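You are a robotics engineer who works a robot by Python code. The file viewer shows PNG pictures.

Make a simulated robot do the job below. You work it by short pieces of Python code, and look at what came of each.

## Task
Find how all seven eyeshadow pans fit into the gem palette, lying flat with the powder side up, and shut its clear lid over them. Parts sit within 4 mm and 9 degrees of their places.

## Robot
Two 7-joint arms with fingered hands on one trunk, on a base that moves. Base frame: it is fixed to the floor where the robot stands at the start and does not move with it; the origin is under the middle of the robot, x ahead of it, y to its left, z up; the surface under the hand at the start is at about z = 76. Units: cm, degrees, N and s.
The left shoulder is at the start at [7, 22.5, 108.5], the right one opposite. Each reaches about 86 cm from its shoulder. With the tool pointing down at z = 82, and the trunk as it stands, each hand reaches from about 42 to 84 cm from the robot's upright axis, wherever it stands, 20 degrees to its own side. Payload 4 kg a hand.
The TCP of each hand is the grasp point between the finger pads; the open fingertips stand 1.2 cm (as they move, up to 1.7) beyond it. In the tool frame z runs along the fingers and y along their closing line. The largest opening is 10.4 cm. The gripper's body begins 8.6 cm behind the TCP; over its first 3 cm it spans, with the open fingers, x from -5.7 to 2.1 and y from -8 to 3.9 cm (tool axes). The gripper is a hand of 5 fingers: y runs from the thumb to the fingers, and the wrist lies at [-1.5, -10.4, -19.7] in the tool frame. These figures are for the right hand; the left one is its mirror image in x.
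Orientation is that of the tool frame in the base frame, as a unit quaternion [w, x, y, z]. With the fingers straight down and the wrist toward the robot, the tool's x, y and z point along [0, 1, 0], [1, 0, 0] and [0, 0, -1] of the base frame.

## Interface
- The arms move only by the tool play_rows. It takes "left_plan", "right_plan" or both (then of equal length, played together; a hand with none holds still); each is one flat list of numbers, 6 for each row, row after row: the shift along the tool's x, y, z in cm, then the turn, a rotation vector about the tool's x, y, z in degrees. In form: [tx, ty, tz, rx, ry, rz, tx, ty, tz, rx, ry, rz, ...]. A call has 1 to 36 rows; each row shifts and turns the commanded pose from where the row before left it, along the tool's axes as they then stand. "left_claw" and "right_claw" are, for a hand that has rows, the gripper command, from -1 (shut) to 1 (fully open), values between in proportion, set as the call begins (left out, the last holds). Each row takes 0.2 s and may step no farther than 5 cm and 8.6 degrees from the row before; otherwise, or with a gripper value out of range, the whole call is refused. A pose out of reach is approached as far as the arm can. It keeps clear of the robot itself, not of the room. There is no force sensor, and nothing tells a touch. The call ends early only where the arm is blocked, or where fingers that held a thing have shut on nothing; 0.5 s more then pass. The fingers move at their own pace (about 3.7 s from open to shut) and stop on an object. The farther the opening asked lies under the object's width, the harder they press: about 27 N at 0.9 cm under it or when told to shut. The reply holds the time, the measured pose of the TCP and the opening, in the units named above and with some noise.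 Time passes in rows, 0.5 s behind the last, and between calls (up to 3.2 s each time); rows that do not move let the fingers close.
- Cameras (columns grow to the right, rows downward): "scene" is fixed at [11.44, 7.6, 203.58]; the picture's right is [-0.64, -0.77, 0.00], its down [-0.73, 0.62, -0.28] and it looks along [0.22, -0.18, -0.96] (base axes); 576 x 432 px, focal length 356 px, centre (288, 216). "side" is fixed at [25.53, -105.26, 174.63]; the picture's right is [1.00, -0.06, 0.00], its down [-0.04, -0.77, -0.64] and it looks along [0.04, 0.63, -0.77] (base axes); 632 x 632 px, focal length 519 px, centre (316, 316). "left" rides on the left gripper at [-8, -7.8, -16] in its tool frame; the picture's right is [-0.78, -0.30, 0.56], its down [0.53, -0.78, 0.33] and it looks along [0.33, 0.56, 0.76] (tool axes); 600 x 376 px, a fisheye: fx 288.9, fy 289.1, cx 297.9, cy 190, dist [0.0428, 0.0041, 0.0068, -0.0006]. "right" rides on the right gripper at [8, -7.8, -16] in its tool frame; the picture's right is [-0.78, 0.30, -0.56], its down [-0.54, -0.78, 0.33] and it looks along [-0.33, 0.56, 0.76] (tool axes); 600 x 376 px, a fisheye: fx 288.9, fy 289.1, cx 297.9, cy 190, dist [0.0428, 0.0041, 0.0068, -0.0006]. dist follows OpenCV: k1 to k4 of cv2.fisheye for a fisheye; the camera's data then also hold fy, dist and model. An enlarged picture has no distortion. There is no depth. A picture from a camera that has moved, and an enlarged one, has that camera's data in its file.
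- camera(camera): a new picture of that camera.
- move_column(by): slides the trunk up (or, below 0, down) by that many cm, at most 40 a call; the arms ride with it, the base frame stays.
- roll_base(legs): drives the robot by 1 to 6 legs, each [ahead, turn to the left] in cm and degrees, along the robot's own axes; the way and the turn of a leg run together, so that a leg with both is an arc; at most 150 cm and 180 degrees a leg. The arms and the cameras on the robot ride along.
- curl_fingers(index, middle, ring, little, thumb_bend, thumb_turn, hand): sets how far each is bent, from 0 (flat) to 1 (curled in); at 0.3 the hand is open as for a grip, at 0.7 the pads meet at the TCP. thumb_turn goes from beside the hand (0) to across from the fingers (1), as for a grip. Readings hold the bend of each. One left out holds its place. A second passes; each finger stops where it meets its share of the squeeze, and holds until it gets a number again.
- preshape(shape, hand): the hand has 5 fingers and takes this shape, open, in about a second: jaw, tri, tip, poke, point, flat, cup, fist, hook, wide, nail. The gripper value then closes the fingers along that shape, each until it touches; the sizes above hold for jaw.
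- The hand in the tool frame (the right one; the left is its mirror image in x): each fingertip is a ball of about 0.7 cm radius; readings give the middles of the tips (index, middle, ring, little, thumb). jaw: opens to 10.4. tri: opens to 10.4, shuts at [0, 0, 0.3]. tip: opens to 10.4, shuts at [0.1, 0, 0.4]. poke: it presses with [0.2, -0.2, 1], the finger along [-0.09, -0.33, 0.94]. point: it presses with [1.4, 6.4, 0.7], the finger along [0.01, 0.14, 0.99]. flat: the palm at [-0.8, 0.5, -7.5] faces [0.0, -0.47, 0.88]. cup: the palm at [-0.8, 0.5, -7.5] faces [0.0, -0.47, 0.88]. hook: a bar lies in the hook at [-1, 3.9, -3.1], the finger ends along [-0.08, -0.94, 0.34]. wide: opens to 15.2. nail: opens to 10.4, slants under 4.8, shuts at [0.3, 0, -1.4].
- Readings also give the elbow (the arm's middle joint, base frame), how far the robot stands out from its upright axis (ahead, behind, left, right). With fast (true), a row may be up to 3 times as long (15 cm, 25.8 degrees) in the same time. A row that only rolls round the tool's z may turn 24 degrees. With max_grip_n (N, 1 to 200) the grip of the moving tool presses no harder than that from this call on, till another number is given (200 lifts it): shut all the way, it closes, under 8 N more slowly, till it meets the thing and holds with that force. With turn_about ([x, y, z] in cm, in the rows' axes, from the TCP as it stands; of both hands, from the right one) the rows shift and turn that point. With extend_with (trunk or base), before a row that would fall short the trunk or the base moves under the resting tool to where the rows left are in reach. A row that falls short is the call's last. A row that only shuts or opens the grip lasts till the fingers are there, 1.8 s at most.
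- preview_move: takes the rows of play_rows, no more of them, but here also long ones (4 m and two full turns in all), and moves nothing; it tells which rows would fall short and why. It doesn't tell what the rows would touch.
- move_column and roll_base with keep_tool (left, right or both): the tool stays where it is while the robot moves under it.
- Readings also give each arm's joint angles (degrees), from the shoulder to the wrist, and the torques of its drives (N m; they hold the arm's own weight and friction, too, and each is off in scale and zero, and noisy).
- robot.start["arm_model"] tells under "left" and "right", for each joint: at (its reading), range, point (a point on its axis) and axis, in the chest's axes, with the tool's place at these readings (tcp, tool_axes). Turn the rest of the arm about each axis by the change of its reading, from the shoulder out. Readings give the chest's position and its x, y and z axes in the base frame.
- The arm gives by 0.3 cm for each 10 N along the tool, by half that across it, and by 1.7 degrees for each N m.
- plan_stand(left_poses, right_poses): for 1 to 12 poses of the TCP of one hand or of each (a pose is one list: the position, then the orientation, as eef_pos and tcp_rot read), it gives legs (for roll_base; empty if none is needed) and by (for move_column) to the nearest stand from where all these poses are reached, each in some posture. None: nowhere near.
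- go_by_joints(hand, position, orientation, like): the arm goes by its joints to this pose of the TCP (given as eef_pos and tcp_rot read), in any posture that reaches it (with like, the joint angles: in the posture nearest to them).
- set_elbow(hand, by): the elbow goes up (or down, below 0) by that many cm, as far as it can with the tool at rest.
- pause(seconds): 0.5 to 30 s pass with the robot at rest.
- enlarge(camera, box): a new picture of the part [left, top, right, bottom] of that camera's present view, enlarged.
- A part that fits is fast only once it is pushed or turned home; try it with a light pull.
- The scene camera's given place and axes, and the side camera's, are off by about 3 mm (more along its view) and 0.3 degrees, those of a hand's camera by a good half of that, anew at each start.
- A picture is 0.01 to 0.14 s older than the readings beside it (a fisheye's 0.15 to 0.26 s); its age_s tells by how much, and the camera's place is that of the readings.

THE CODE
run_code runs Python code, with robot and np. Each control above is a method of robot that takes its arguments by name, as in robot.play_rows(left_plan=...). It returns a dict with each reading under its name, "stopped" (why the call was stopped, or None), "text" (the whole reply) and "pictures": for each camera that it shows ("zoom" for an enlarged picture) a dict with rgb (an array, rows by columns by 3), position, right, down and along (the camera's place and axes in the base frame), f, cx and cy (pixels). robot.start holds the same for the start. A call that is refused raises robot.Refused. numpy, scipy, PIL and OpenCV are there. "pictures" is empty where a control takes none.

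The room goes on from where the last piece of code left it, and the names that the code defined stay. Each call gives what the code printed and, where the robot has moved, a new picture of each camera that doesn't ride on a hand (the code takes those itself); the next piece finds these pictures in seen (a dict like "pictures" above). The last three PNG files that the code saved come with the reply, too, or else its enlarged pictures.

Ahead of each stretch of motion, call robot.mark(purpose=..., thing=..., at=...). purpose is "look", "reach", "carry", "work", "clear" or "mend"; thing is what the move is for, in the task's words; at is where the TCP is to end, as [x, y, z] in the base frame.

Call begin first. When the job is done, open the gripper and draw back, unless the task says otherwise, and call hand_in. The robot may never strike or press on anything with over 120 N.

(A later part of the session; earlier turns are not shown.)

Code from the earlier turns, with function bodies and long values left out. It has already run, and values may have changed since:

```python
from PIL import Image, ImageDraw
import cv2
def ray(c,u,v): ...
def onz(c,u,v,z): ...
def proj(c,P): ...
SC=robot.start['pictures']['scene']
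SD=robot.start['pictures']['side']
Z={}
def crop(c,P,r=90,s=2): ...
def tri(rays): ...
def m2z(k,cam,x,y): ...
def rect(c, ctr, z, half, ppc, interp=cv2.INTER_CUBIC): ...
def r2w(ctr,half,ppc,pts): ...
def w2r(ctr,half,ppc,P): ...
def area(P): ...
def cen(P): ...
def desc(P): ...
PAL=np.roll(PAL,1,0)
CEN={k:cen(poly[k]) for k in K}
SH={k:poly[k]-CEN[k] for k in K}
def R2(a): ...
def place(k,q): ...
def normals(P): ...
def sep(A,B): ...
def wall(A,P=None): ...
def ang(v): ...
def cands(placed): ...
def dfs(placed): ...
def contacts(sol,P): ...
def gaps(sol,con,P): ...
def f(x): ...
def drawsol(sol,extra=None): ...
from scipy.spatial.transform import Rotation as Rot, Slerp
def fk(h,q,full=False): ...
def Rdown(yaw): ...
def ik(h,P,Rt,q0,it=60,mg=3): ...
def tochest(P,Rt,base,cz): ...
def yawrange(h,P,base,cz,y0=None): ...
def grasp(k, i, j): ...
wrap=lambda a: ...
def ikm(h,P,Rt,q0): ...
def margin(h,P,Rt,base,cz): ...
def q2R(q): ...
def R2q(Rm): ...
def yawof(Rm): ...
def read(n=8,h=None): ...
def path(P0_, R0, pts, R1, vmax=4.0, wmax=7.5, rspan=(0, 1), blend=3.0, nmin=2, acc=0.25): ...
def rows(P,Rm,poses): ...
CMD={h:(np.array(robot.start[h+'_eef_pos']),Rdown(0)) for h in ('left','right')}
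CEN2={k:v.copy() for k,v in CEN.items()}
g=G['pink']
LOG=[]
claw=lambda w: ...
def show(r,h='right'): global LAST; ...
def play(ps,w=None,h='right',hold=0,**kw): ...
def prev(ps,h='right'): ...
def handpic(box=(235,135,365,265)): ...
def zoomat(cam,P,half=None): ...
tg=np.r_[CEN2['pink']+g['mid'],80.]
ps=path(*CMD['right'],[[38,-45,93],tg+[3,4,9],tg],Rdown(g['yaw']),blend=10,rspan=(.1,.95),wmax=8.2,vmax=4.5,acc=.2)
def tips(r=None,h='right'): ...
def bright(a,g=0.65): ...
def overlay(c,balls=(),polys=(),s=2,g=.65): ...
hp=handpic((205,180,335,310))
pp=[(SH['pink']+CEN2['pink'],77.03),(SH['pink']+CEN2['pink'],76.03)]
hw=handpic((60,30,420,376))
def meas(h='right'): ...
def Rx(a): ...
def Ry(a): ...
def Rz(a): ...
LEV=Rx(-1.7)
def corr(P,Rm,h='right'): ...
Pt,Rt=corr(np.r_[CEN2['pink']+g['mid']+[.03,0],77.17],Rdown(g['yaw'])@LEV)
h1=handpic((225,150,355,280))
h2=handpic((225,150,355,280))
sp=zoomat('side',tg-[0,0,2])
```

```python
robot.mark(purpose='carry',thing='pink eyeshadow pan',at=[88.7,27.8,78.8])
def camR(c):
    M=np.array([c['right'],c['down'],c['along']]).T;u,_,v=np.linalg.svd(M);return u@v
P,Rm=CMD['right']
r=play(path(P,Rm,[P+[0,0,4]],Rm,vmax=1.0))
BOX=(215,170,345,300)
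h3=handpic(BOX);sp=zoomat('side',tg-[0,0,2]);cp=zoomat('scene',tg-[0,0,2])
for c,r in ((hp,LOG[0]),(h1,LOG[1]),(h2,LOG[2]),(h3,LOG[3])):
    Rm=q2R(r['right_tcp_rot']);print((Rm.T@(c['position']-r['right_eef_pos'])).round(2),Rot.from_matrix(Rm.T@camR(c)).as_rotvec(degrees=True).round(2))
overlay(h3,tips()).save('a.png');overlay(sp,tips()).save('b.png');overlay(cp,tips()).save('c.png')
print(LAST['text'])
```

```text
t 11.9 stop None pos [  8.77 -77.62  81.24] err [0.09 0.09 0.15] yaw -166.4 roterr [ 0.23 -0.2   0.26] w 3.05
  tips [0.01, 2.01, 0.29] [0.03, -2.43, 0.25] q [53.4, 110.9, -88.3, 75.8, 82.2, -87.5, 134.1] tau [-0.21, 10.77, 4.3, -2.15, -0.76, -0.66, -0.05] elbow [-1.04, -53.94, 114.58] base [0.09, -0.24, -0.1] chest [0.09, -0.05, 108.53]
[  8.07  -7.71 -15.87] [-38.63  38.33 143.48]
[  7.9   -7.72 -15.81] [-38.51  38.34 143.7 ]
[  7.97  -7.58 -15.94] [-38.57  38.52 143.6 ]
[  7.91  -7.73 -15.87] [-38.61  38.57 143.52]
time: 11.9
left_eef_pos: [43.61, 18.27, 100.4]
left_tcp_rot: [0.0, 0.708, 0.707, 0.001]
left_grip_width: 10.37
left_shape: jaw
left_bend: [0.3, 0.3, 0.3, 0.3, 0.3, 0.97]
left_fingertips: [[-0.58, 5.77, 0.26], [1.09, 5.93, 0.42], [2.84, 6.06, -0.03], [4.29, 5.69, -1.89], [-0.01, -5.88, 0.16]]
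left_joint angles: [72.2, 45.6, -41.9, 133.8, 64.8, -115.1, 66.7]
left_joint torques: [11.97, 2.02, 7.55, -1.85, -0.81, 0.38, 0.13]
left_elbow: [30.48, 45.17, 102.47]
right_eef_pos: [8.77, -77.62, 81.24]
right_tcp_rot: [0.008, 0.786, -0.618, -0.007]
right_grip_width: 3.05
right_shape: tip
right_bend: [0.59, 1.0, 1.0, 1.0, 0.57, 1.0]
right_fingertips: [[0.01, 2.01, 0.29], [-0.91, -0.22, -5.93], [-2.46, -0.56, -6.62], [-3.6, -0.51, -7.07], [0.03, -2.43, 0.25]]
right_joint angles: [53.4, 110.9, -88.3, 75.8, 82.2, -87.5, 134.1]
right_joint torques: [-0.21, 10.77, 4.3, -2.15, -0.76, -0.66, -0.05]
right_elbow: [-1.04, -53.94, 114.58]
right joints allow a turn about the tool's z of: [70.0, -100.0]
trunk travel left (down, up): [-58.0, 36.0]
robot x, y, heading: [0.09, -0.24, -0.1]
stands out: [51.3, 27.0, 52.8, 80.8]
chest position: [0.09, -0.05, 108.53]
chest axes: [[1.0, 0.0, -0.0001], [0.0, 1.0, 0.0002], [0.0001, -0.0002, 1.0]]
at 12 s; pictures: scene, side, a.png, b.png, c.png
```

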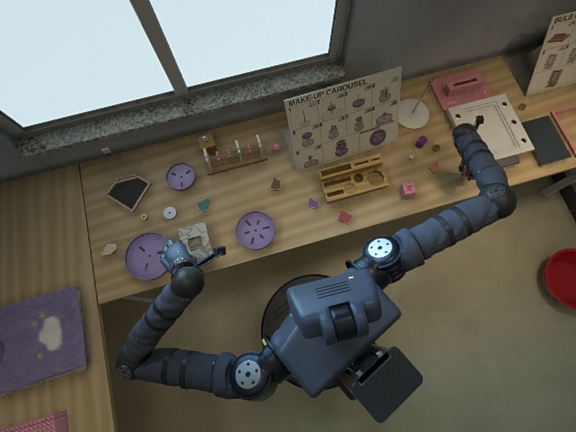

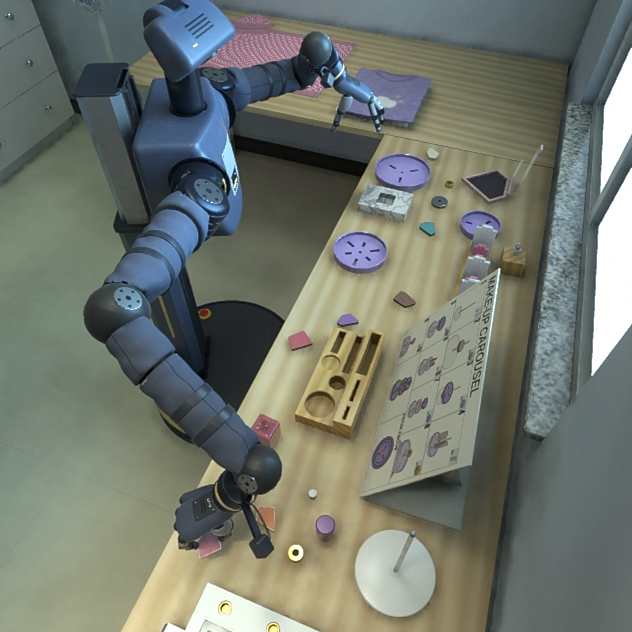

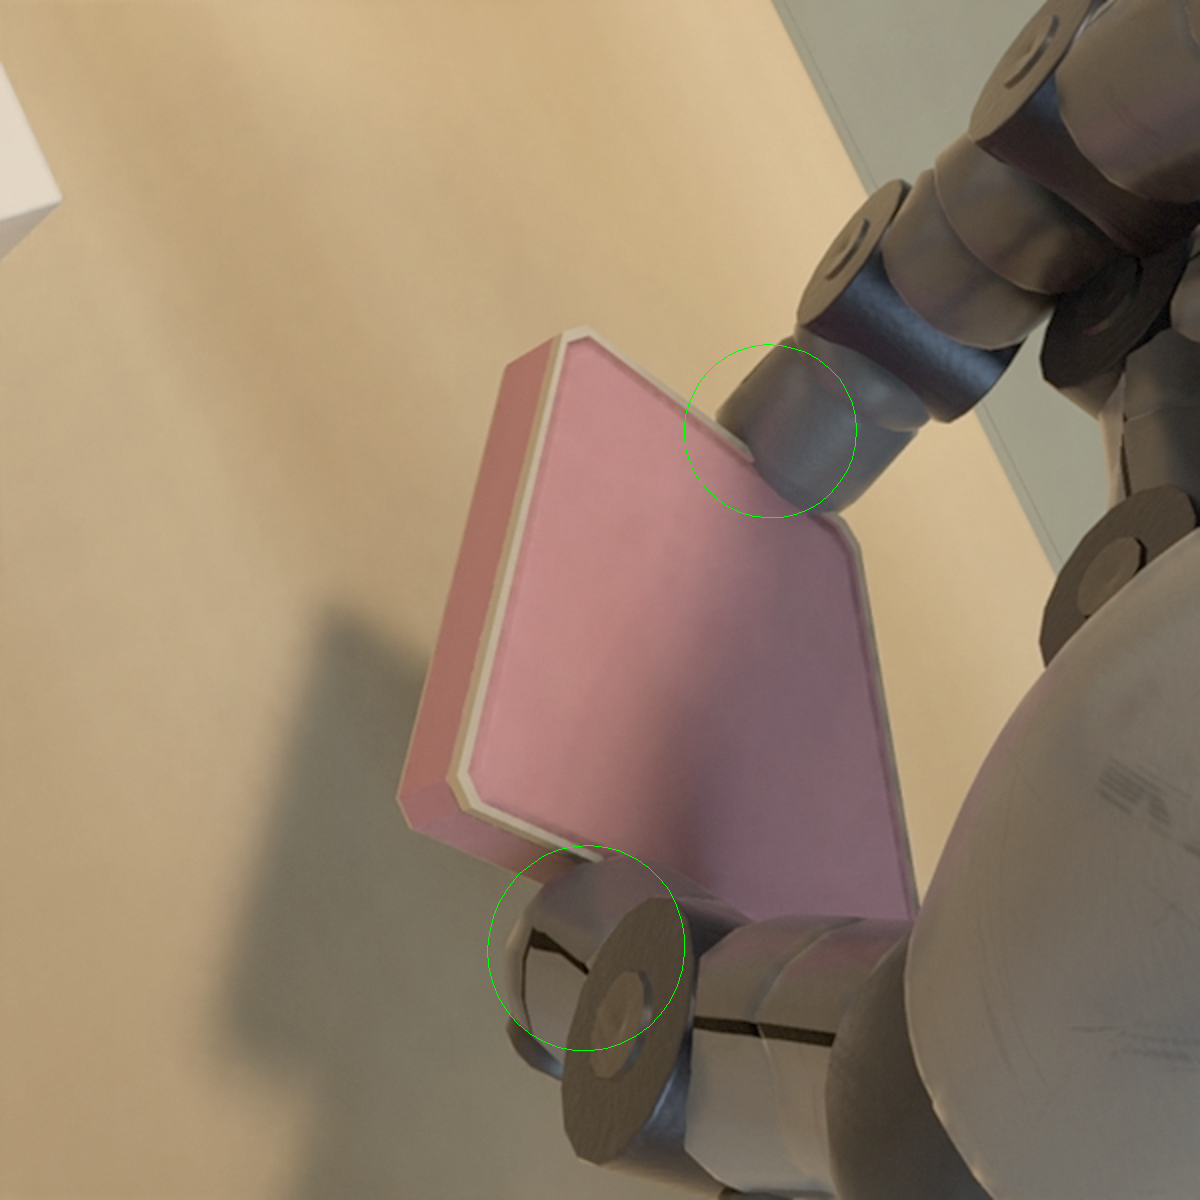

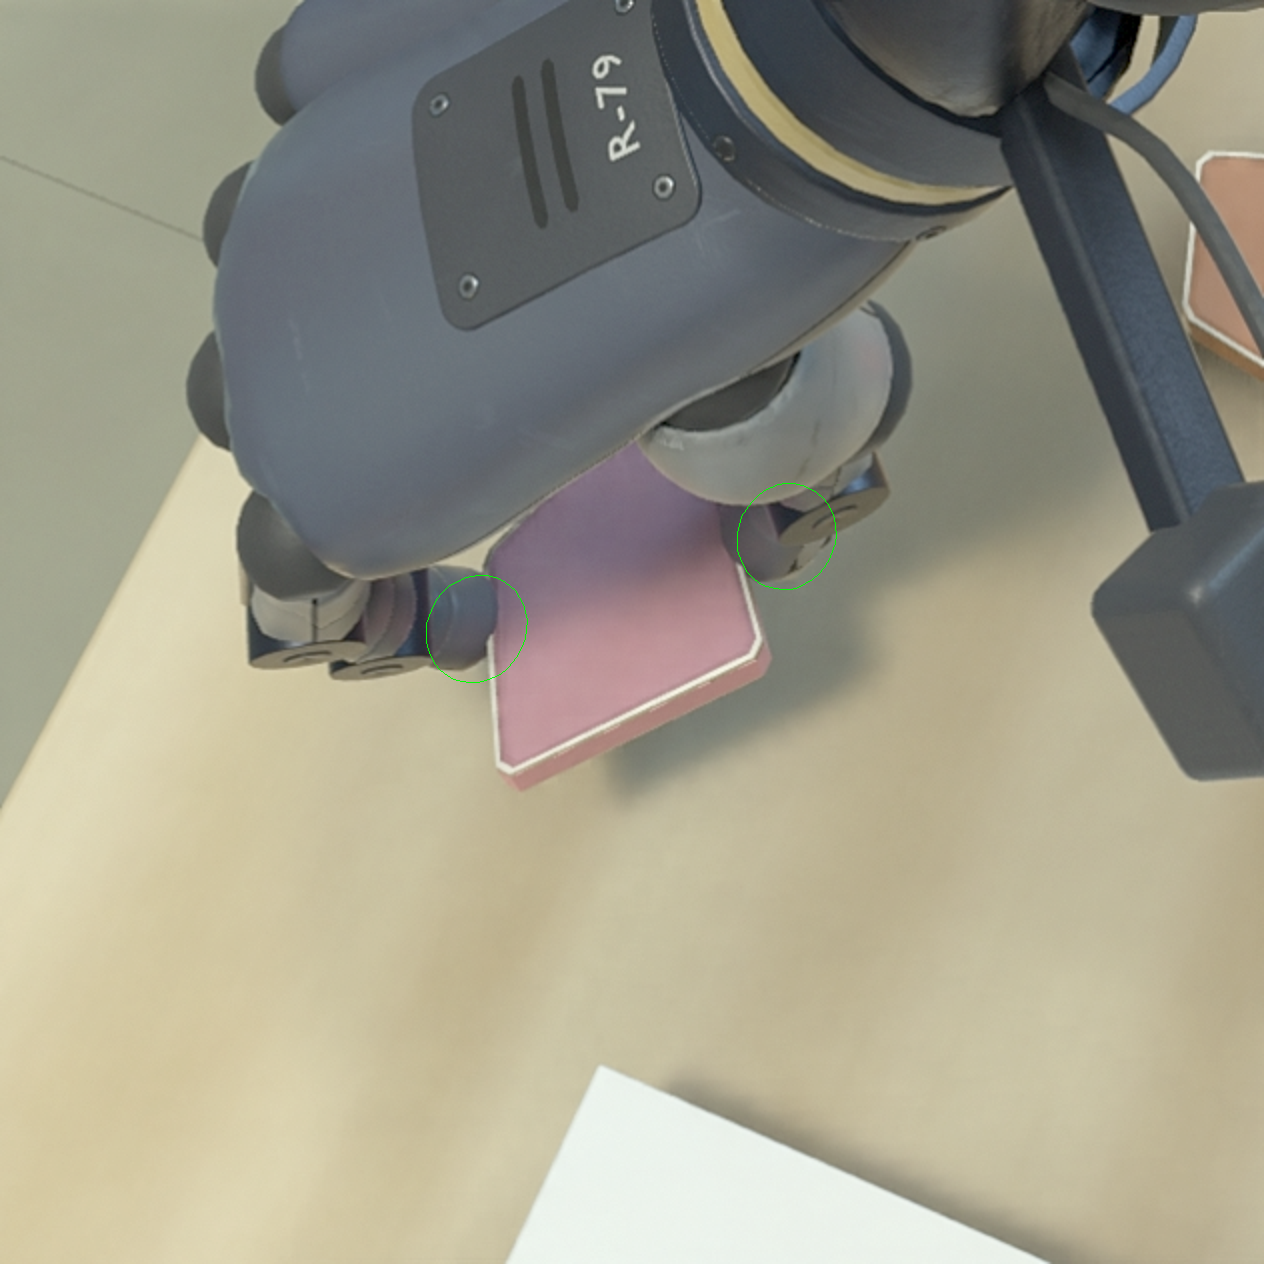

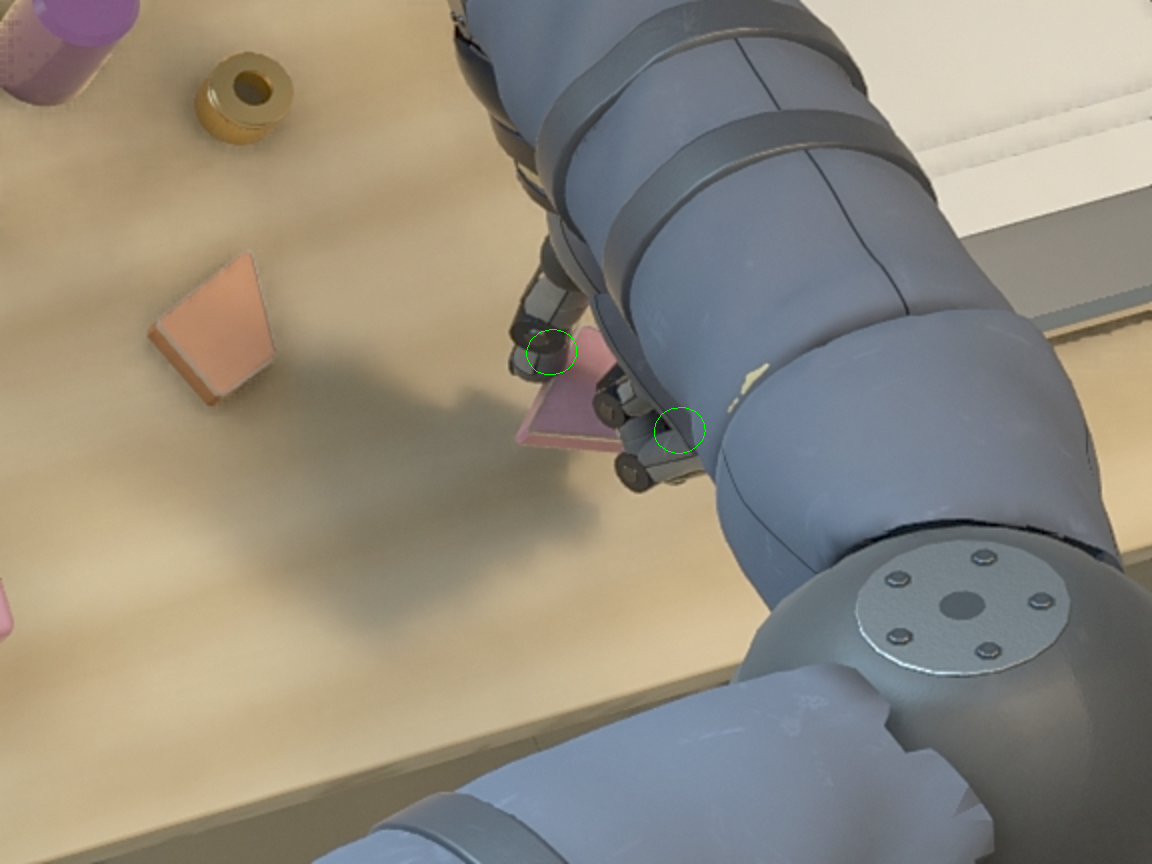

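```python
P,Rm=CMD['right']
ps=path(P,Rm,[P+[3,3,7.5],[36,-58,89],[47,-37,88]],Rdown(-115)@LEV,blend=10,vmax=3.5)
if prev(ps):
    r=play(ps)
    r=robot.roll_base(legs=[[0,45],[28,0]]);show(r)
    h4=handpic(BOX);hw=handpic((60,30,420,376))
    print({k:v for k,v in h4.items() if k!='rgb'})
    overlay(h4,tips()).save('a.png');overlay(hw,tips(),[(PAL,77.68)]).save('b.png')
```

```text
23 every row is in reach
t 15.2 stop stopped in row 13 (right hand): the held thing left the tool; the commanded pose is now the measured one pos [ 33.26 -58.97  89.1 ] err [-13.74 -21.97   1.1 ] yaw -137.8 roterr [ -0.25   0.17 -22.8 ] w 1.26
  tips [0.04, 1.17, 0.45] [-0.03, -1.44, 0.24] q [-11.7, 99.1, 3.8, 101.7, 77.0, -114.0, 147.4] tau [7.86, 13.01, 5.23, -0.89, -0.44, -0.62, -0.06] elbow [9.9, -55.0, 113.27] base [0.09, -0.24, -0.1] chest [0.11, -0.01, 108.54]
time: 15.2
left_eef_pos: [43.63, 18.31, 100.37]
left_tcp_rot: [0.0, 0.708, 0.707, 0.001]
left_grip_width: 10.37
left_shape: jaw
left_bend: [0.3, 0.3, 0.3, 0.3, 0.3, 0.97]
left_fingertips: [[-0.58, 5.77, 0.26], [1.09, 5.93, 0.42], [2.84, 6.06, -0.03], [4.29, 5.69, -1.89], [-0.01, -5.88, 0.16]]
left_joint angles: [72.2, 45.6, -41.9, 133.8, 64.8, -115.1, 66.7]
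left_joint torques: [12.58, 1.28, 7.72, -1.87, -0.76, 0.4, 0.11]
left_elbow: [30.48, 45.17, 102.47]
right_eef_pos: [33.26, -58.97, 89.1]
right_tcp_rot: [0.016, 0.914, -0.405, -0.007]
right_grip_width: 1.26
right_shape: tip
right_bend: [0.65, 0.93, 0.95, 0.96, 0.65, 1.0]
right_fingertips: [[0.04, 1.17, 0.45], [-0.93, -0.36, -4.66], [-2.52, -0.72, -5.5], [-3.57, -0.9, -6.2], [-0.03, -1.44, 0.24]]
right_joint angles: [-11.7, 99.1, 3.8, 101.7, 77.0, -114.0, 147.4]
right_joint torques: [7.86, 13.01, 5.23, -0.89, -0.44, -0.62, -0.06]
right_elbow: [9.9, -55.0, 113.27]
right joints allow a turn about the tool's z of: [30.0, -110.0]
trunk travel left (down, up): [-58.0, 36.0]
robot x, y, heading: [0.09, -0.24, -0.1]
stands out: [51.3, 27.0, 52.9, 63.1]
chest position: [0.11, -0.01, 108.54]
chest axes: [[1.0, -0.0001, -0.0003], [0.0001, 1.0, -0.0002], [0.0003, 0.0002, 1.0]]
stopped in row 13 (right hand): the held thing left the tool; the commanded pose is now the measured one
Traceback (most recent call last):
  File "code17", line 5, in <module>
    r=play(ps)
  File "code13", line 16, in play
    if r['stopped']: print(r['text']);raise RuntimeError('stopped')
                                      ^^^^^^^^^^^^^^^^^^^^^^^^^^^^^
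RuntimeError: stopped
at 16 s; pictures: scene, side
```

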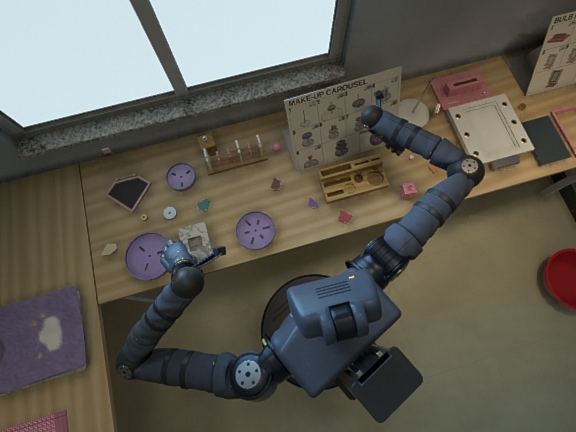

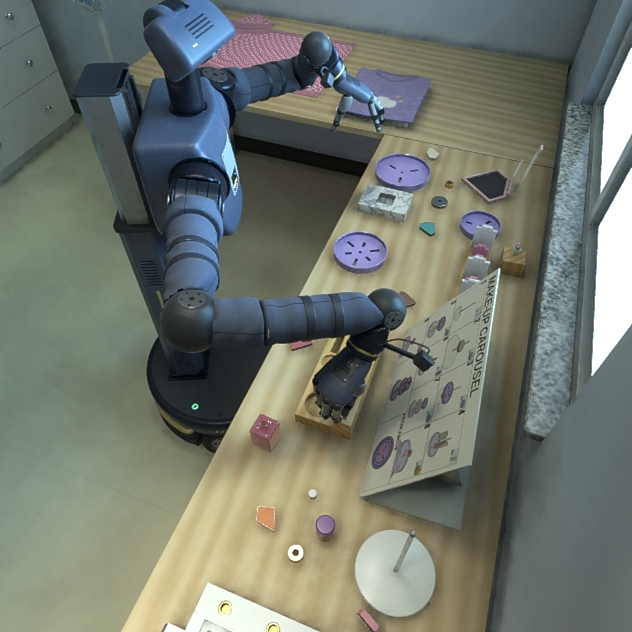

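```python
CMD['right']=meas()
a=robot.enlarge(camera='side',box=[320,527,425,632])['pictures']['zoom']
X=onz(SD,369,620,77.5);print(X)
b=zoomat('scene',X)
c=robot.camera(camera='right')['pictures']['right']
overlay(a).save('a.png');overlay(b).save('b.png');overlay(c).save('c.png')
```

```text
[ 35.07491272 -90.21434195  77.5       ]
at 16 s; pictures: a.png, b.png, c.png
```

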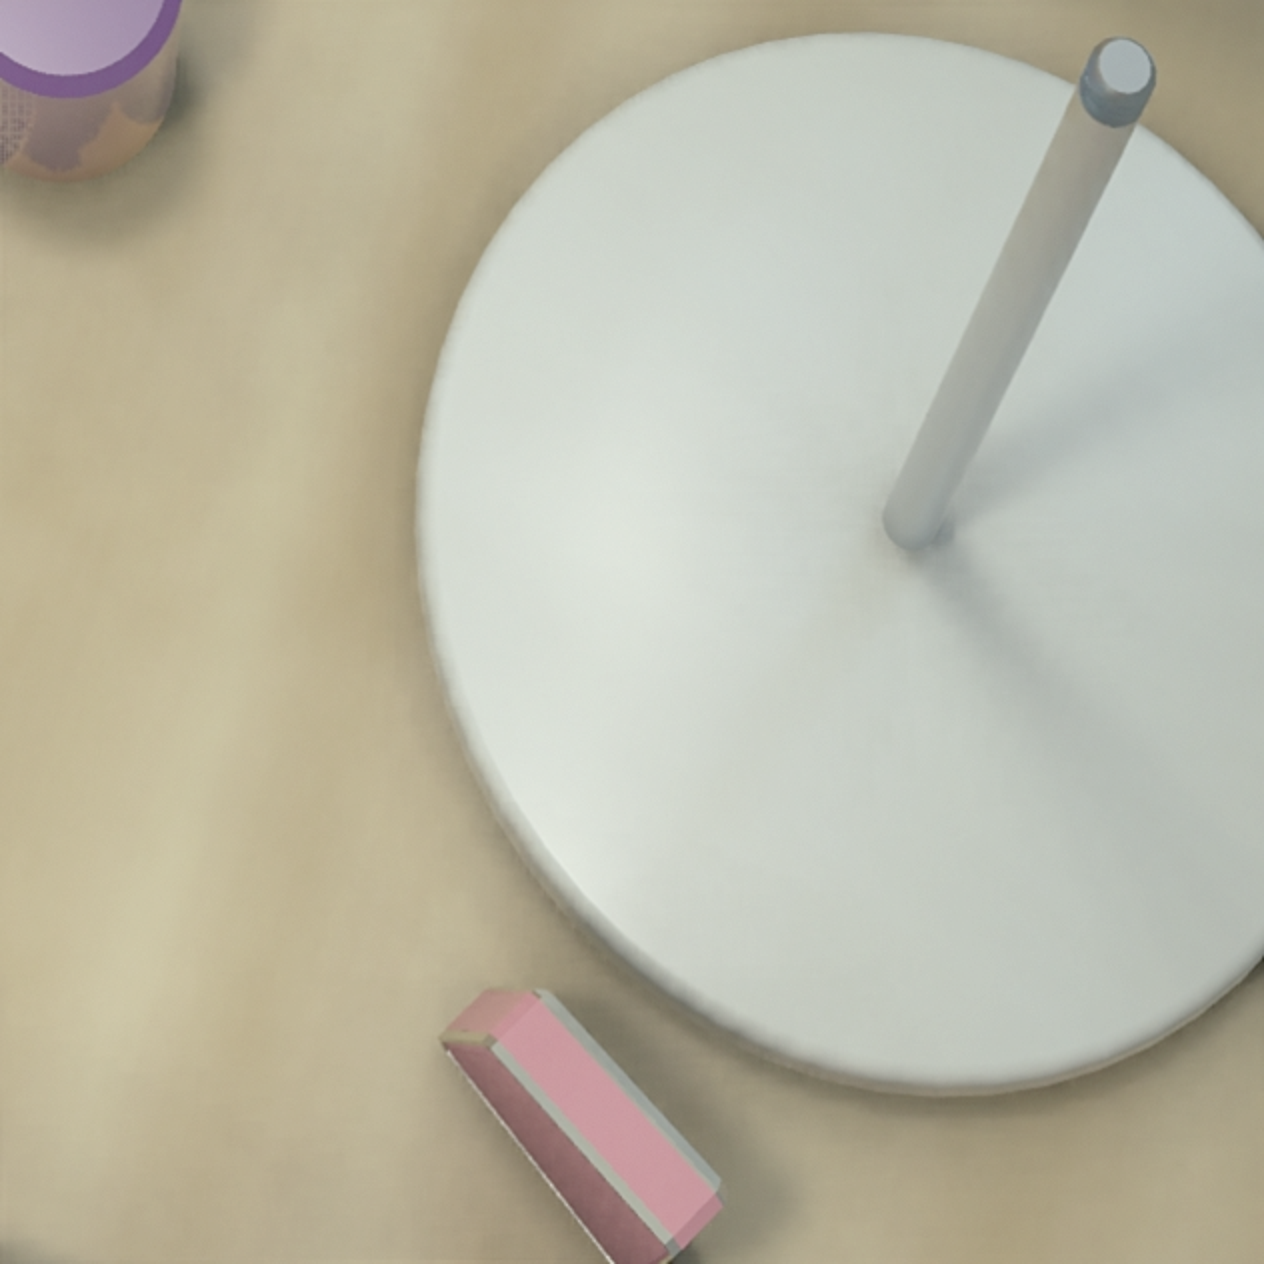

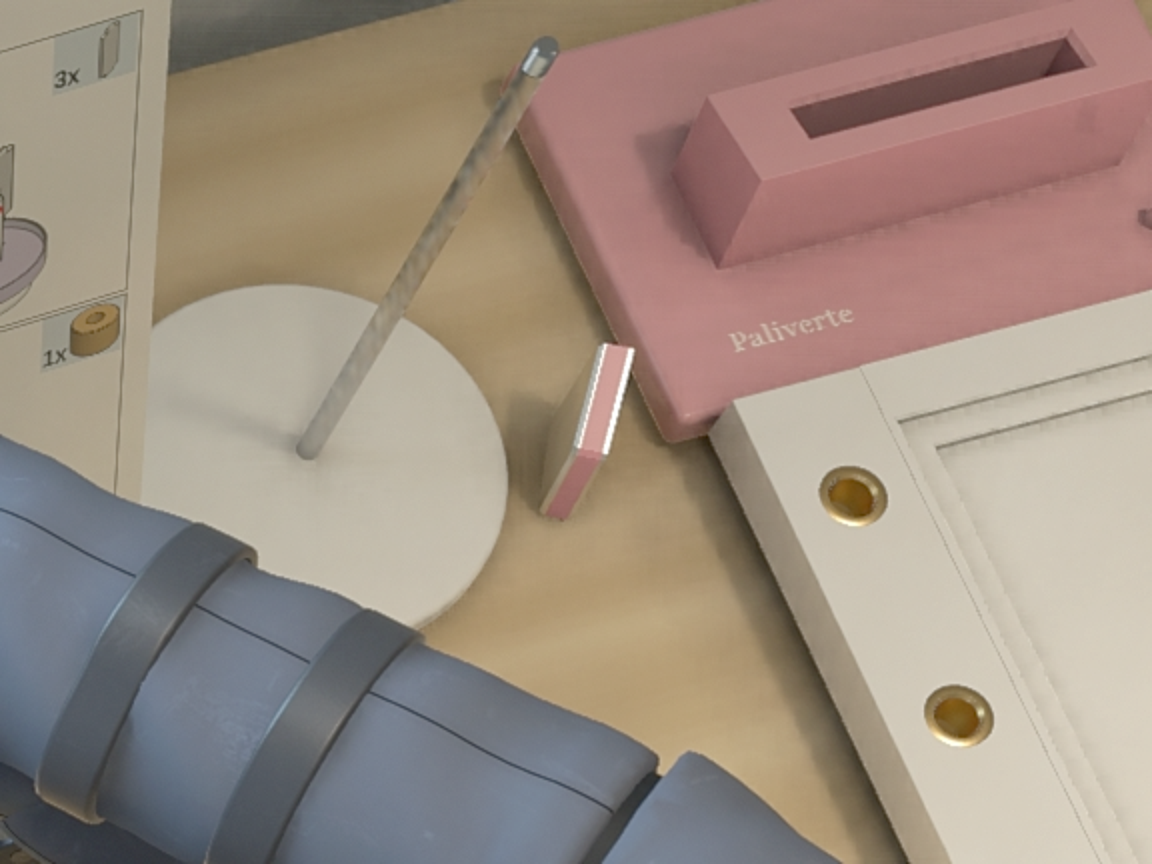

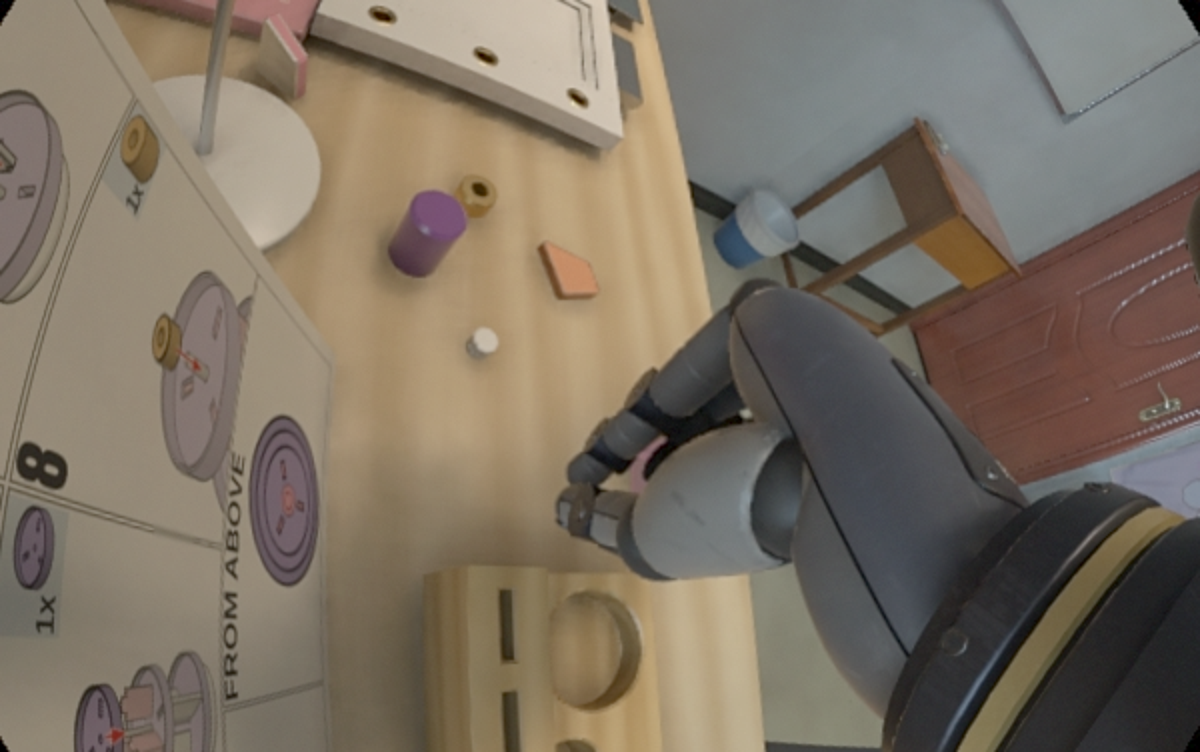

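```python
Z['pink2','side']=a;Z['pink2','scene']=b
def towin(c,f=2600,u0=-0.22,v0=-0.06,W=900,Hh=1100):
    u,v=np.meshgrid((np.arange(W)+.5)/f+u0,(np.arange(Hh)+.5)/f+v0)
    return cv2.remap(c['rgb'],(c['cx']+c['f']*u-.5).astype(np.float32),(c['cy']+c['f']*v-.5).astype(np.float32),cv2.INTER_CUBIC)
for c in (h1,h2,h3): print({k:v for k,v in c.items() if k!='rgb'})
A,B=bright(towin(h2)),bright(towin(h3))
Image.fromarray(np.hstack([A,B])).save('a.png')
gA=A.mean(2);gB=B.mean(2);Image.fromarray(np.dstack([gA,gB,gB]).astype(np.uint8)).save('b.png')
h5=handpic((250,195,340,285));overlay(h5,tips(),g=.45).save('c.png')
```

```text
{'position': array([ 18.28, -83.33,  92.94]), 'right': array([-0.4593,  0.688 ,  0.5619]), 'down': array([ 0.6224,  0.7006, -0.349 ]), 'along': array([-0.6337,  0.1893, -0.75  ]), 'f': 1275.4, 'cx': 337.1, 'cy': 181.9, 'age_s': 0.194}
{'position': array([ 18.34, -83.31,  92.99]), 'right': array([-0.4612,  0.6879,  0.5605]), 'down': array([ 0.6222,  0.7011, -0.3484]), 'along': array([-0.6325,  0.1881, -0.7513]), 'f': 1275.4, 'cx': 337.1, 'cy': 181.9, 'age_s': 0.191}
{'position': array([ 18.48, -83.42,  96.93]), 'right': array([-0.4595,  0.6858,  0.5645]), 'down': array([ 0.6202,  0.7026, -0.3488]), 'along': array([-0.6358,  0.1898, -0.7482]), 'f': 1252.8, 'cx': 384.9, 'cy': 89.1, 'age_s': 0.19}
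at 16 s; pictures: a.png, b.png, c.png
```

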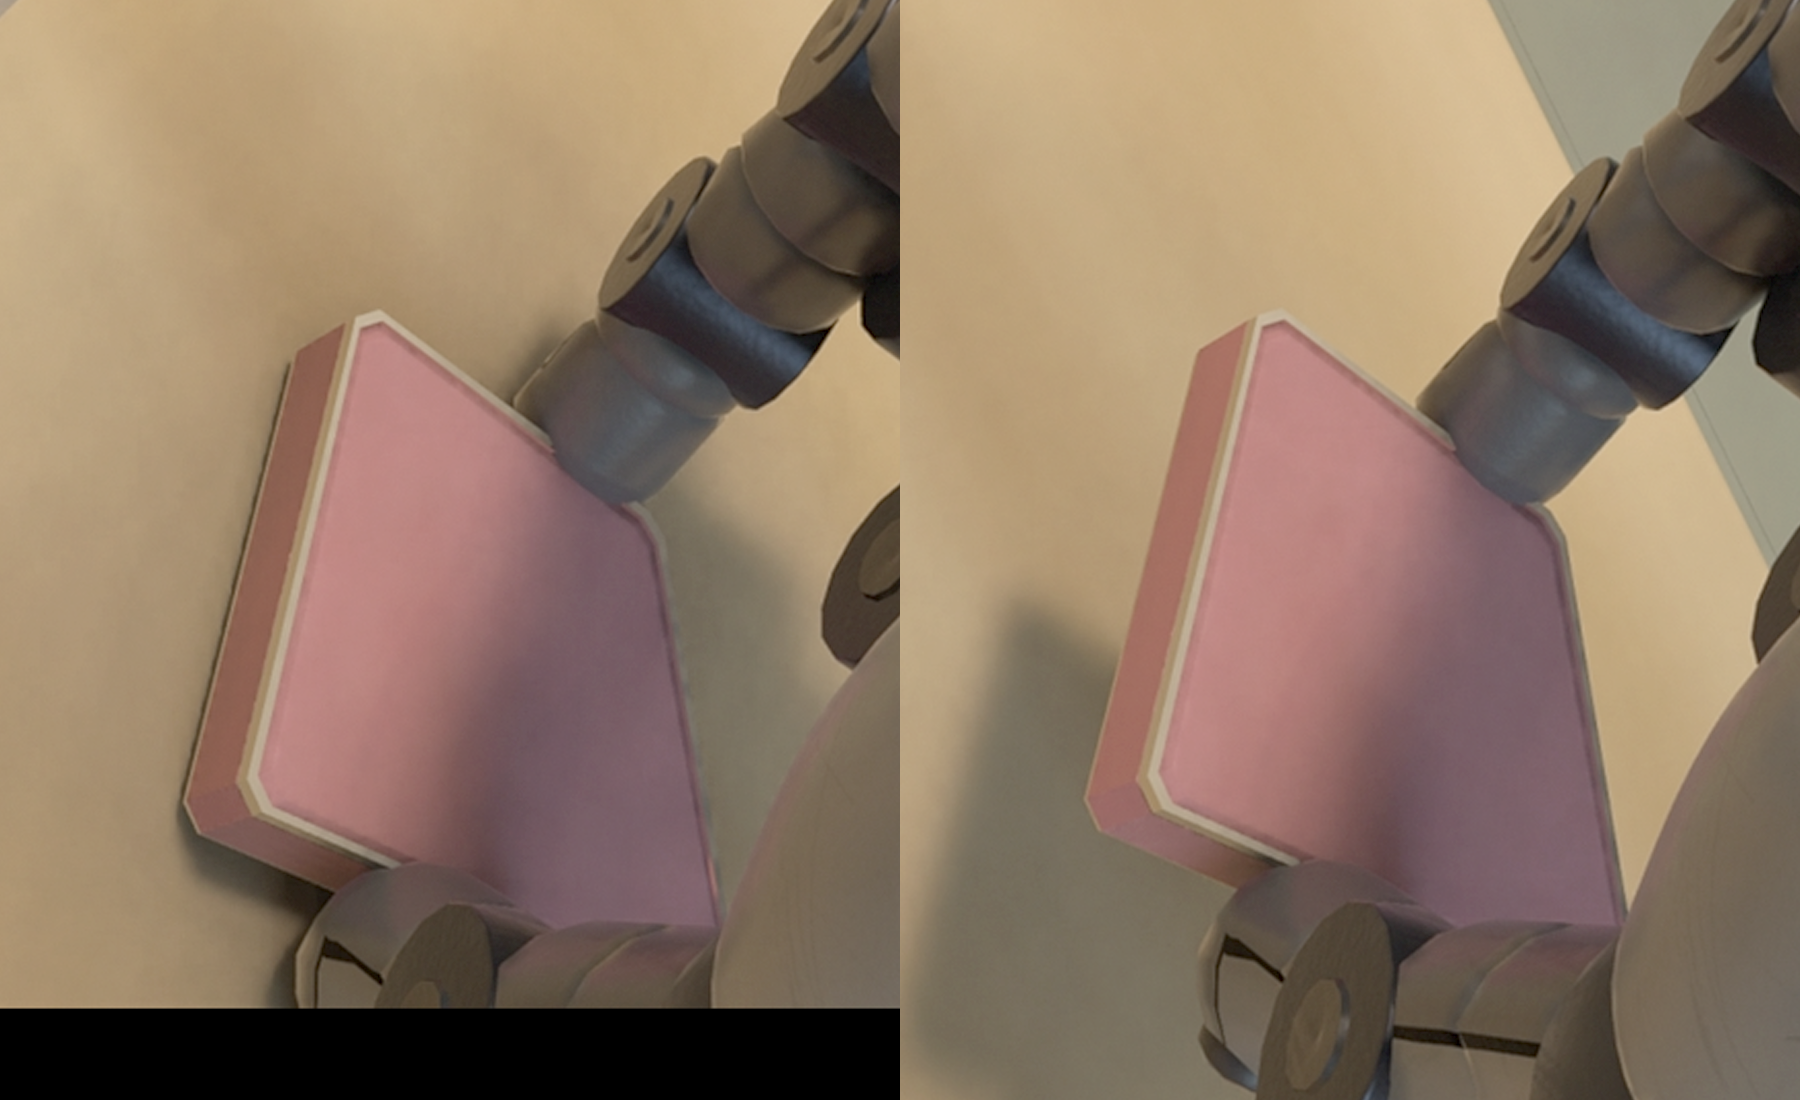

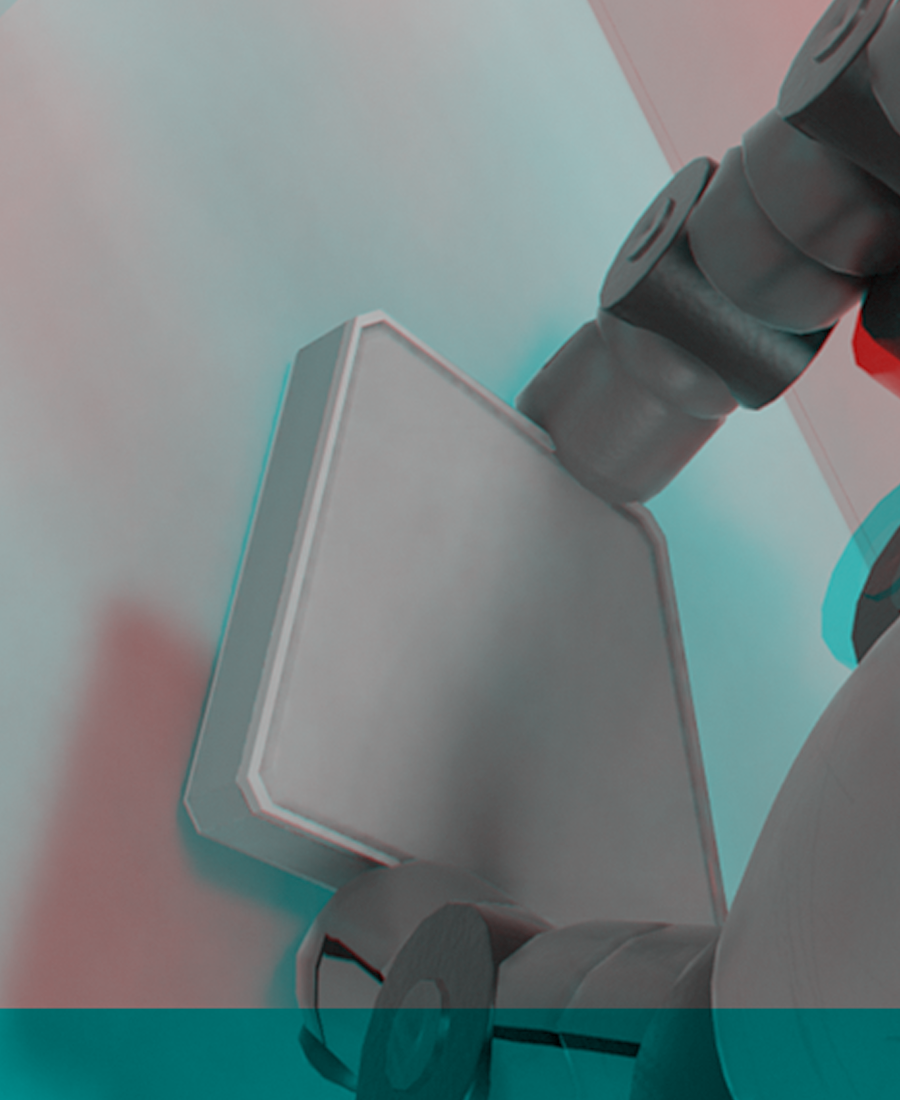

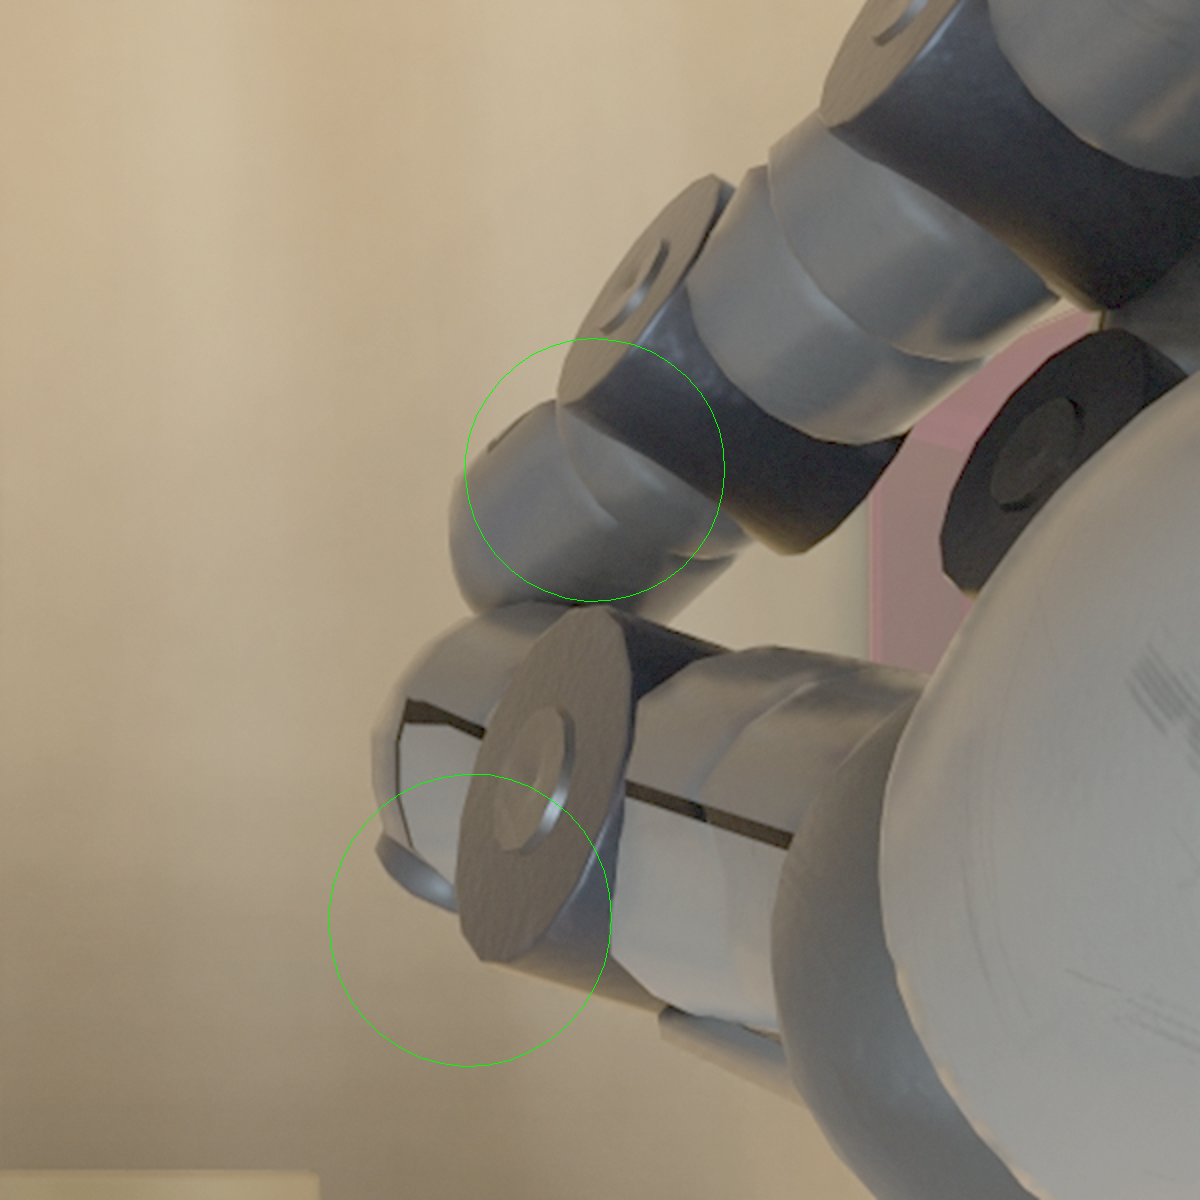

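```python
def T2(*a):
    return tri([ray(c,u/2,v/2) for c,(u,v) in a])
for nm,sel in (('scene+side',(0,1)),('scene+hand',(0,2)),('side+hand',(1,2))):
    th=[(cp,(542,357)),(sp,(772,530)),(h3,(603,950))];co=[(cp,(588,326)),(sp,(762,648)),(h3,(465,793))]
    # remove each camera's offset by the corner
    V=T2(*co)[0];rs=[]
    for i in sel:
        p,d=ray(co[i][0],*np.array(co[i][1])/2);off=(V-p)-((V-p)@d)*d
        p,d=ray(th[i][0],*np.array(th[i][1])/2);rs.append((p+off,d))
    X,e=tri(rs);print(nm,V.round(2),(X-V).round(2),e)
print(tips(LOG[3]).round(2))
sa,sb=Z['pink2','side'],Z['pink2','scene']
for nm,u,v in [('top far powder',(672,1252),(634,349)),('top far back',(722,1190),(603,344)),('top near powder',(490,1044),(608,453)),('top near back',(546,988),(576,449)),('bot near powder',(441,1042),(566,520))]:
    X,e=T2((sa,u),(sb,v));print(nm,X.round(2),e)
hz=handpic((90,0,200,90));overlay(hz).save('a.png')
m=Image.fromarray(rect(sb,(35,-90),76.1,15,35));d=ImageDraw.Draw(m)
for x in range(20,51,5): d.line([((x-20)*35,0),((x-20)*35,1050)]);d.text(((x-20)*35+2,2),str(x))
for y in range(-105,-74,5): d.line([(0,(-75-y)*35),(1050,(-75-y)*35)]);d.text((2,(-75-y)*35+2),str(y))
m.save('b.png')
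```

```text
scene+side [ 10.95 -78.55  81.04] [ 0.11  1.69 -0.25] [0.1, 0.1]
scene+hand [ 10.95 -78.55  81.04] [ 0.13  1.64 -0.28] [0.09, 0.09]
side+hand [ 10.95 -78.55  81.04] [-0.02  1.7  -0.41] [0.03, 0.03]
[[  6.81 -78.11  80.99]
 [ 11.13 -77.08  80.94]]
top far powder [ 35.84 -92.15  79.95] [0.11, 0.11]
top far back [ 36.61 -91.49  79.97] [0.14, 0.14]
top near powder [ 33.85 -89.45  78.86] [0.14, 0.14]
top near back [ 34.67 -88.81  78.77] [0.12, 0.12]
bot near powder [ 33.49 -88.87  75.76] [0.19, 0.19]
at 16 s; pictures: a.png, b.png
```

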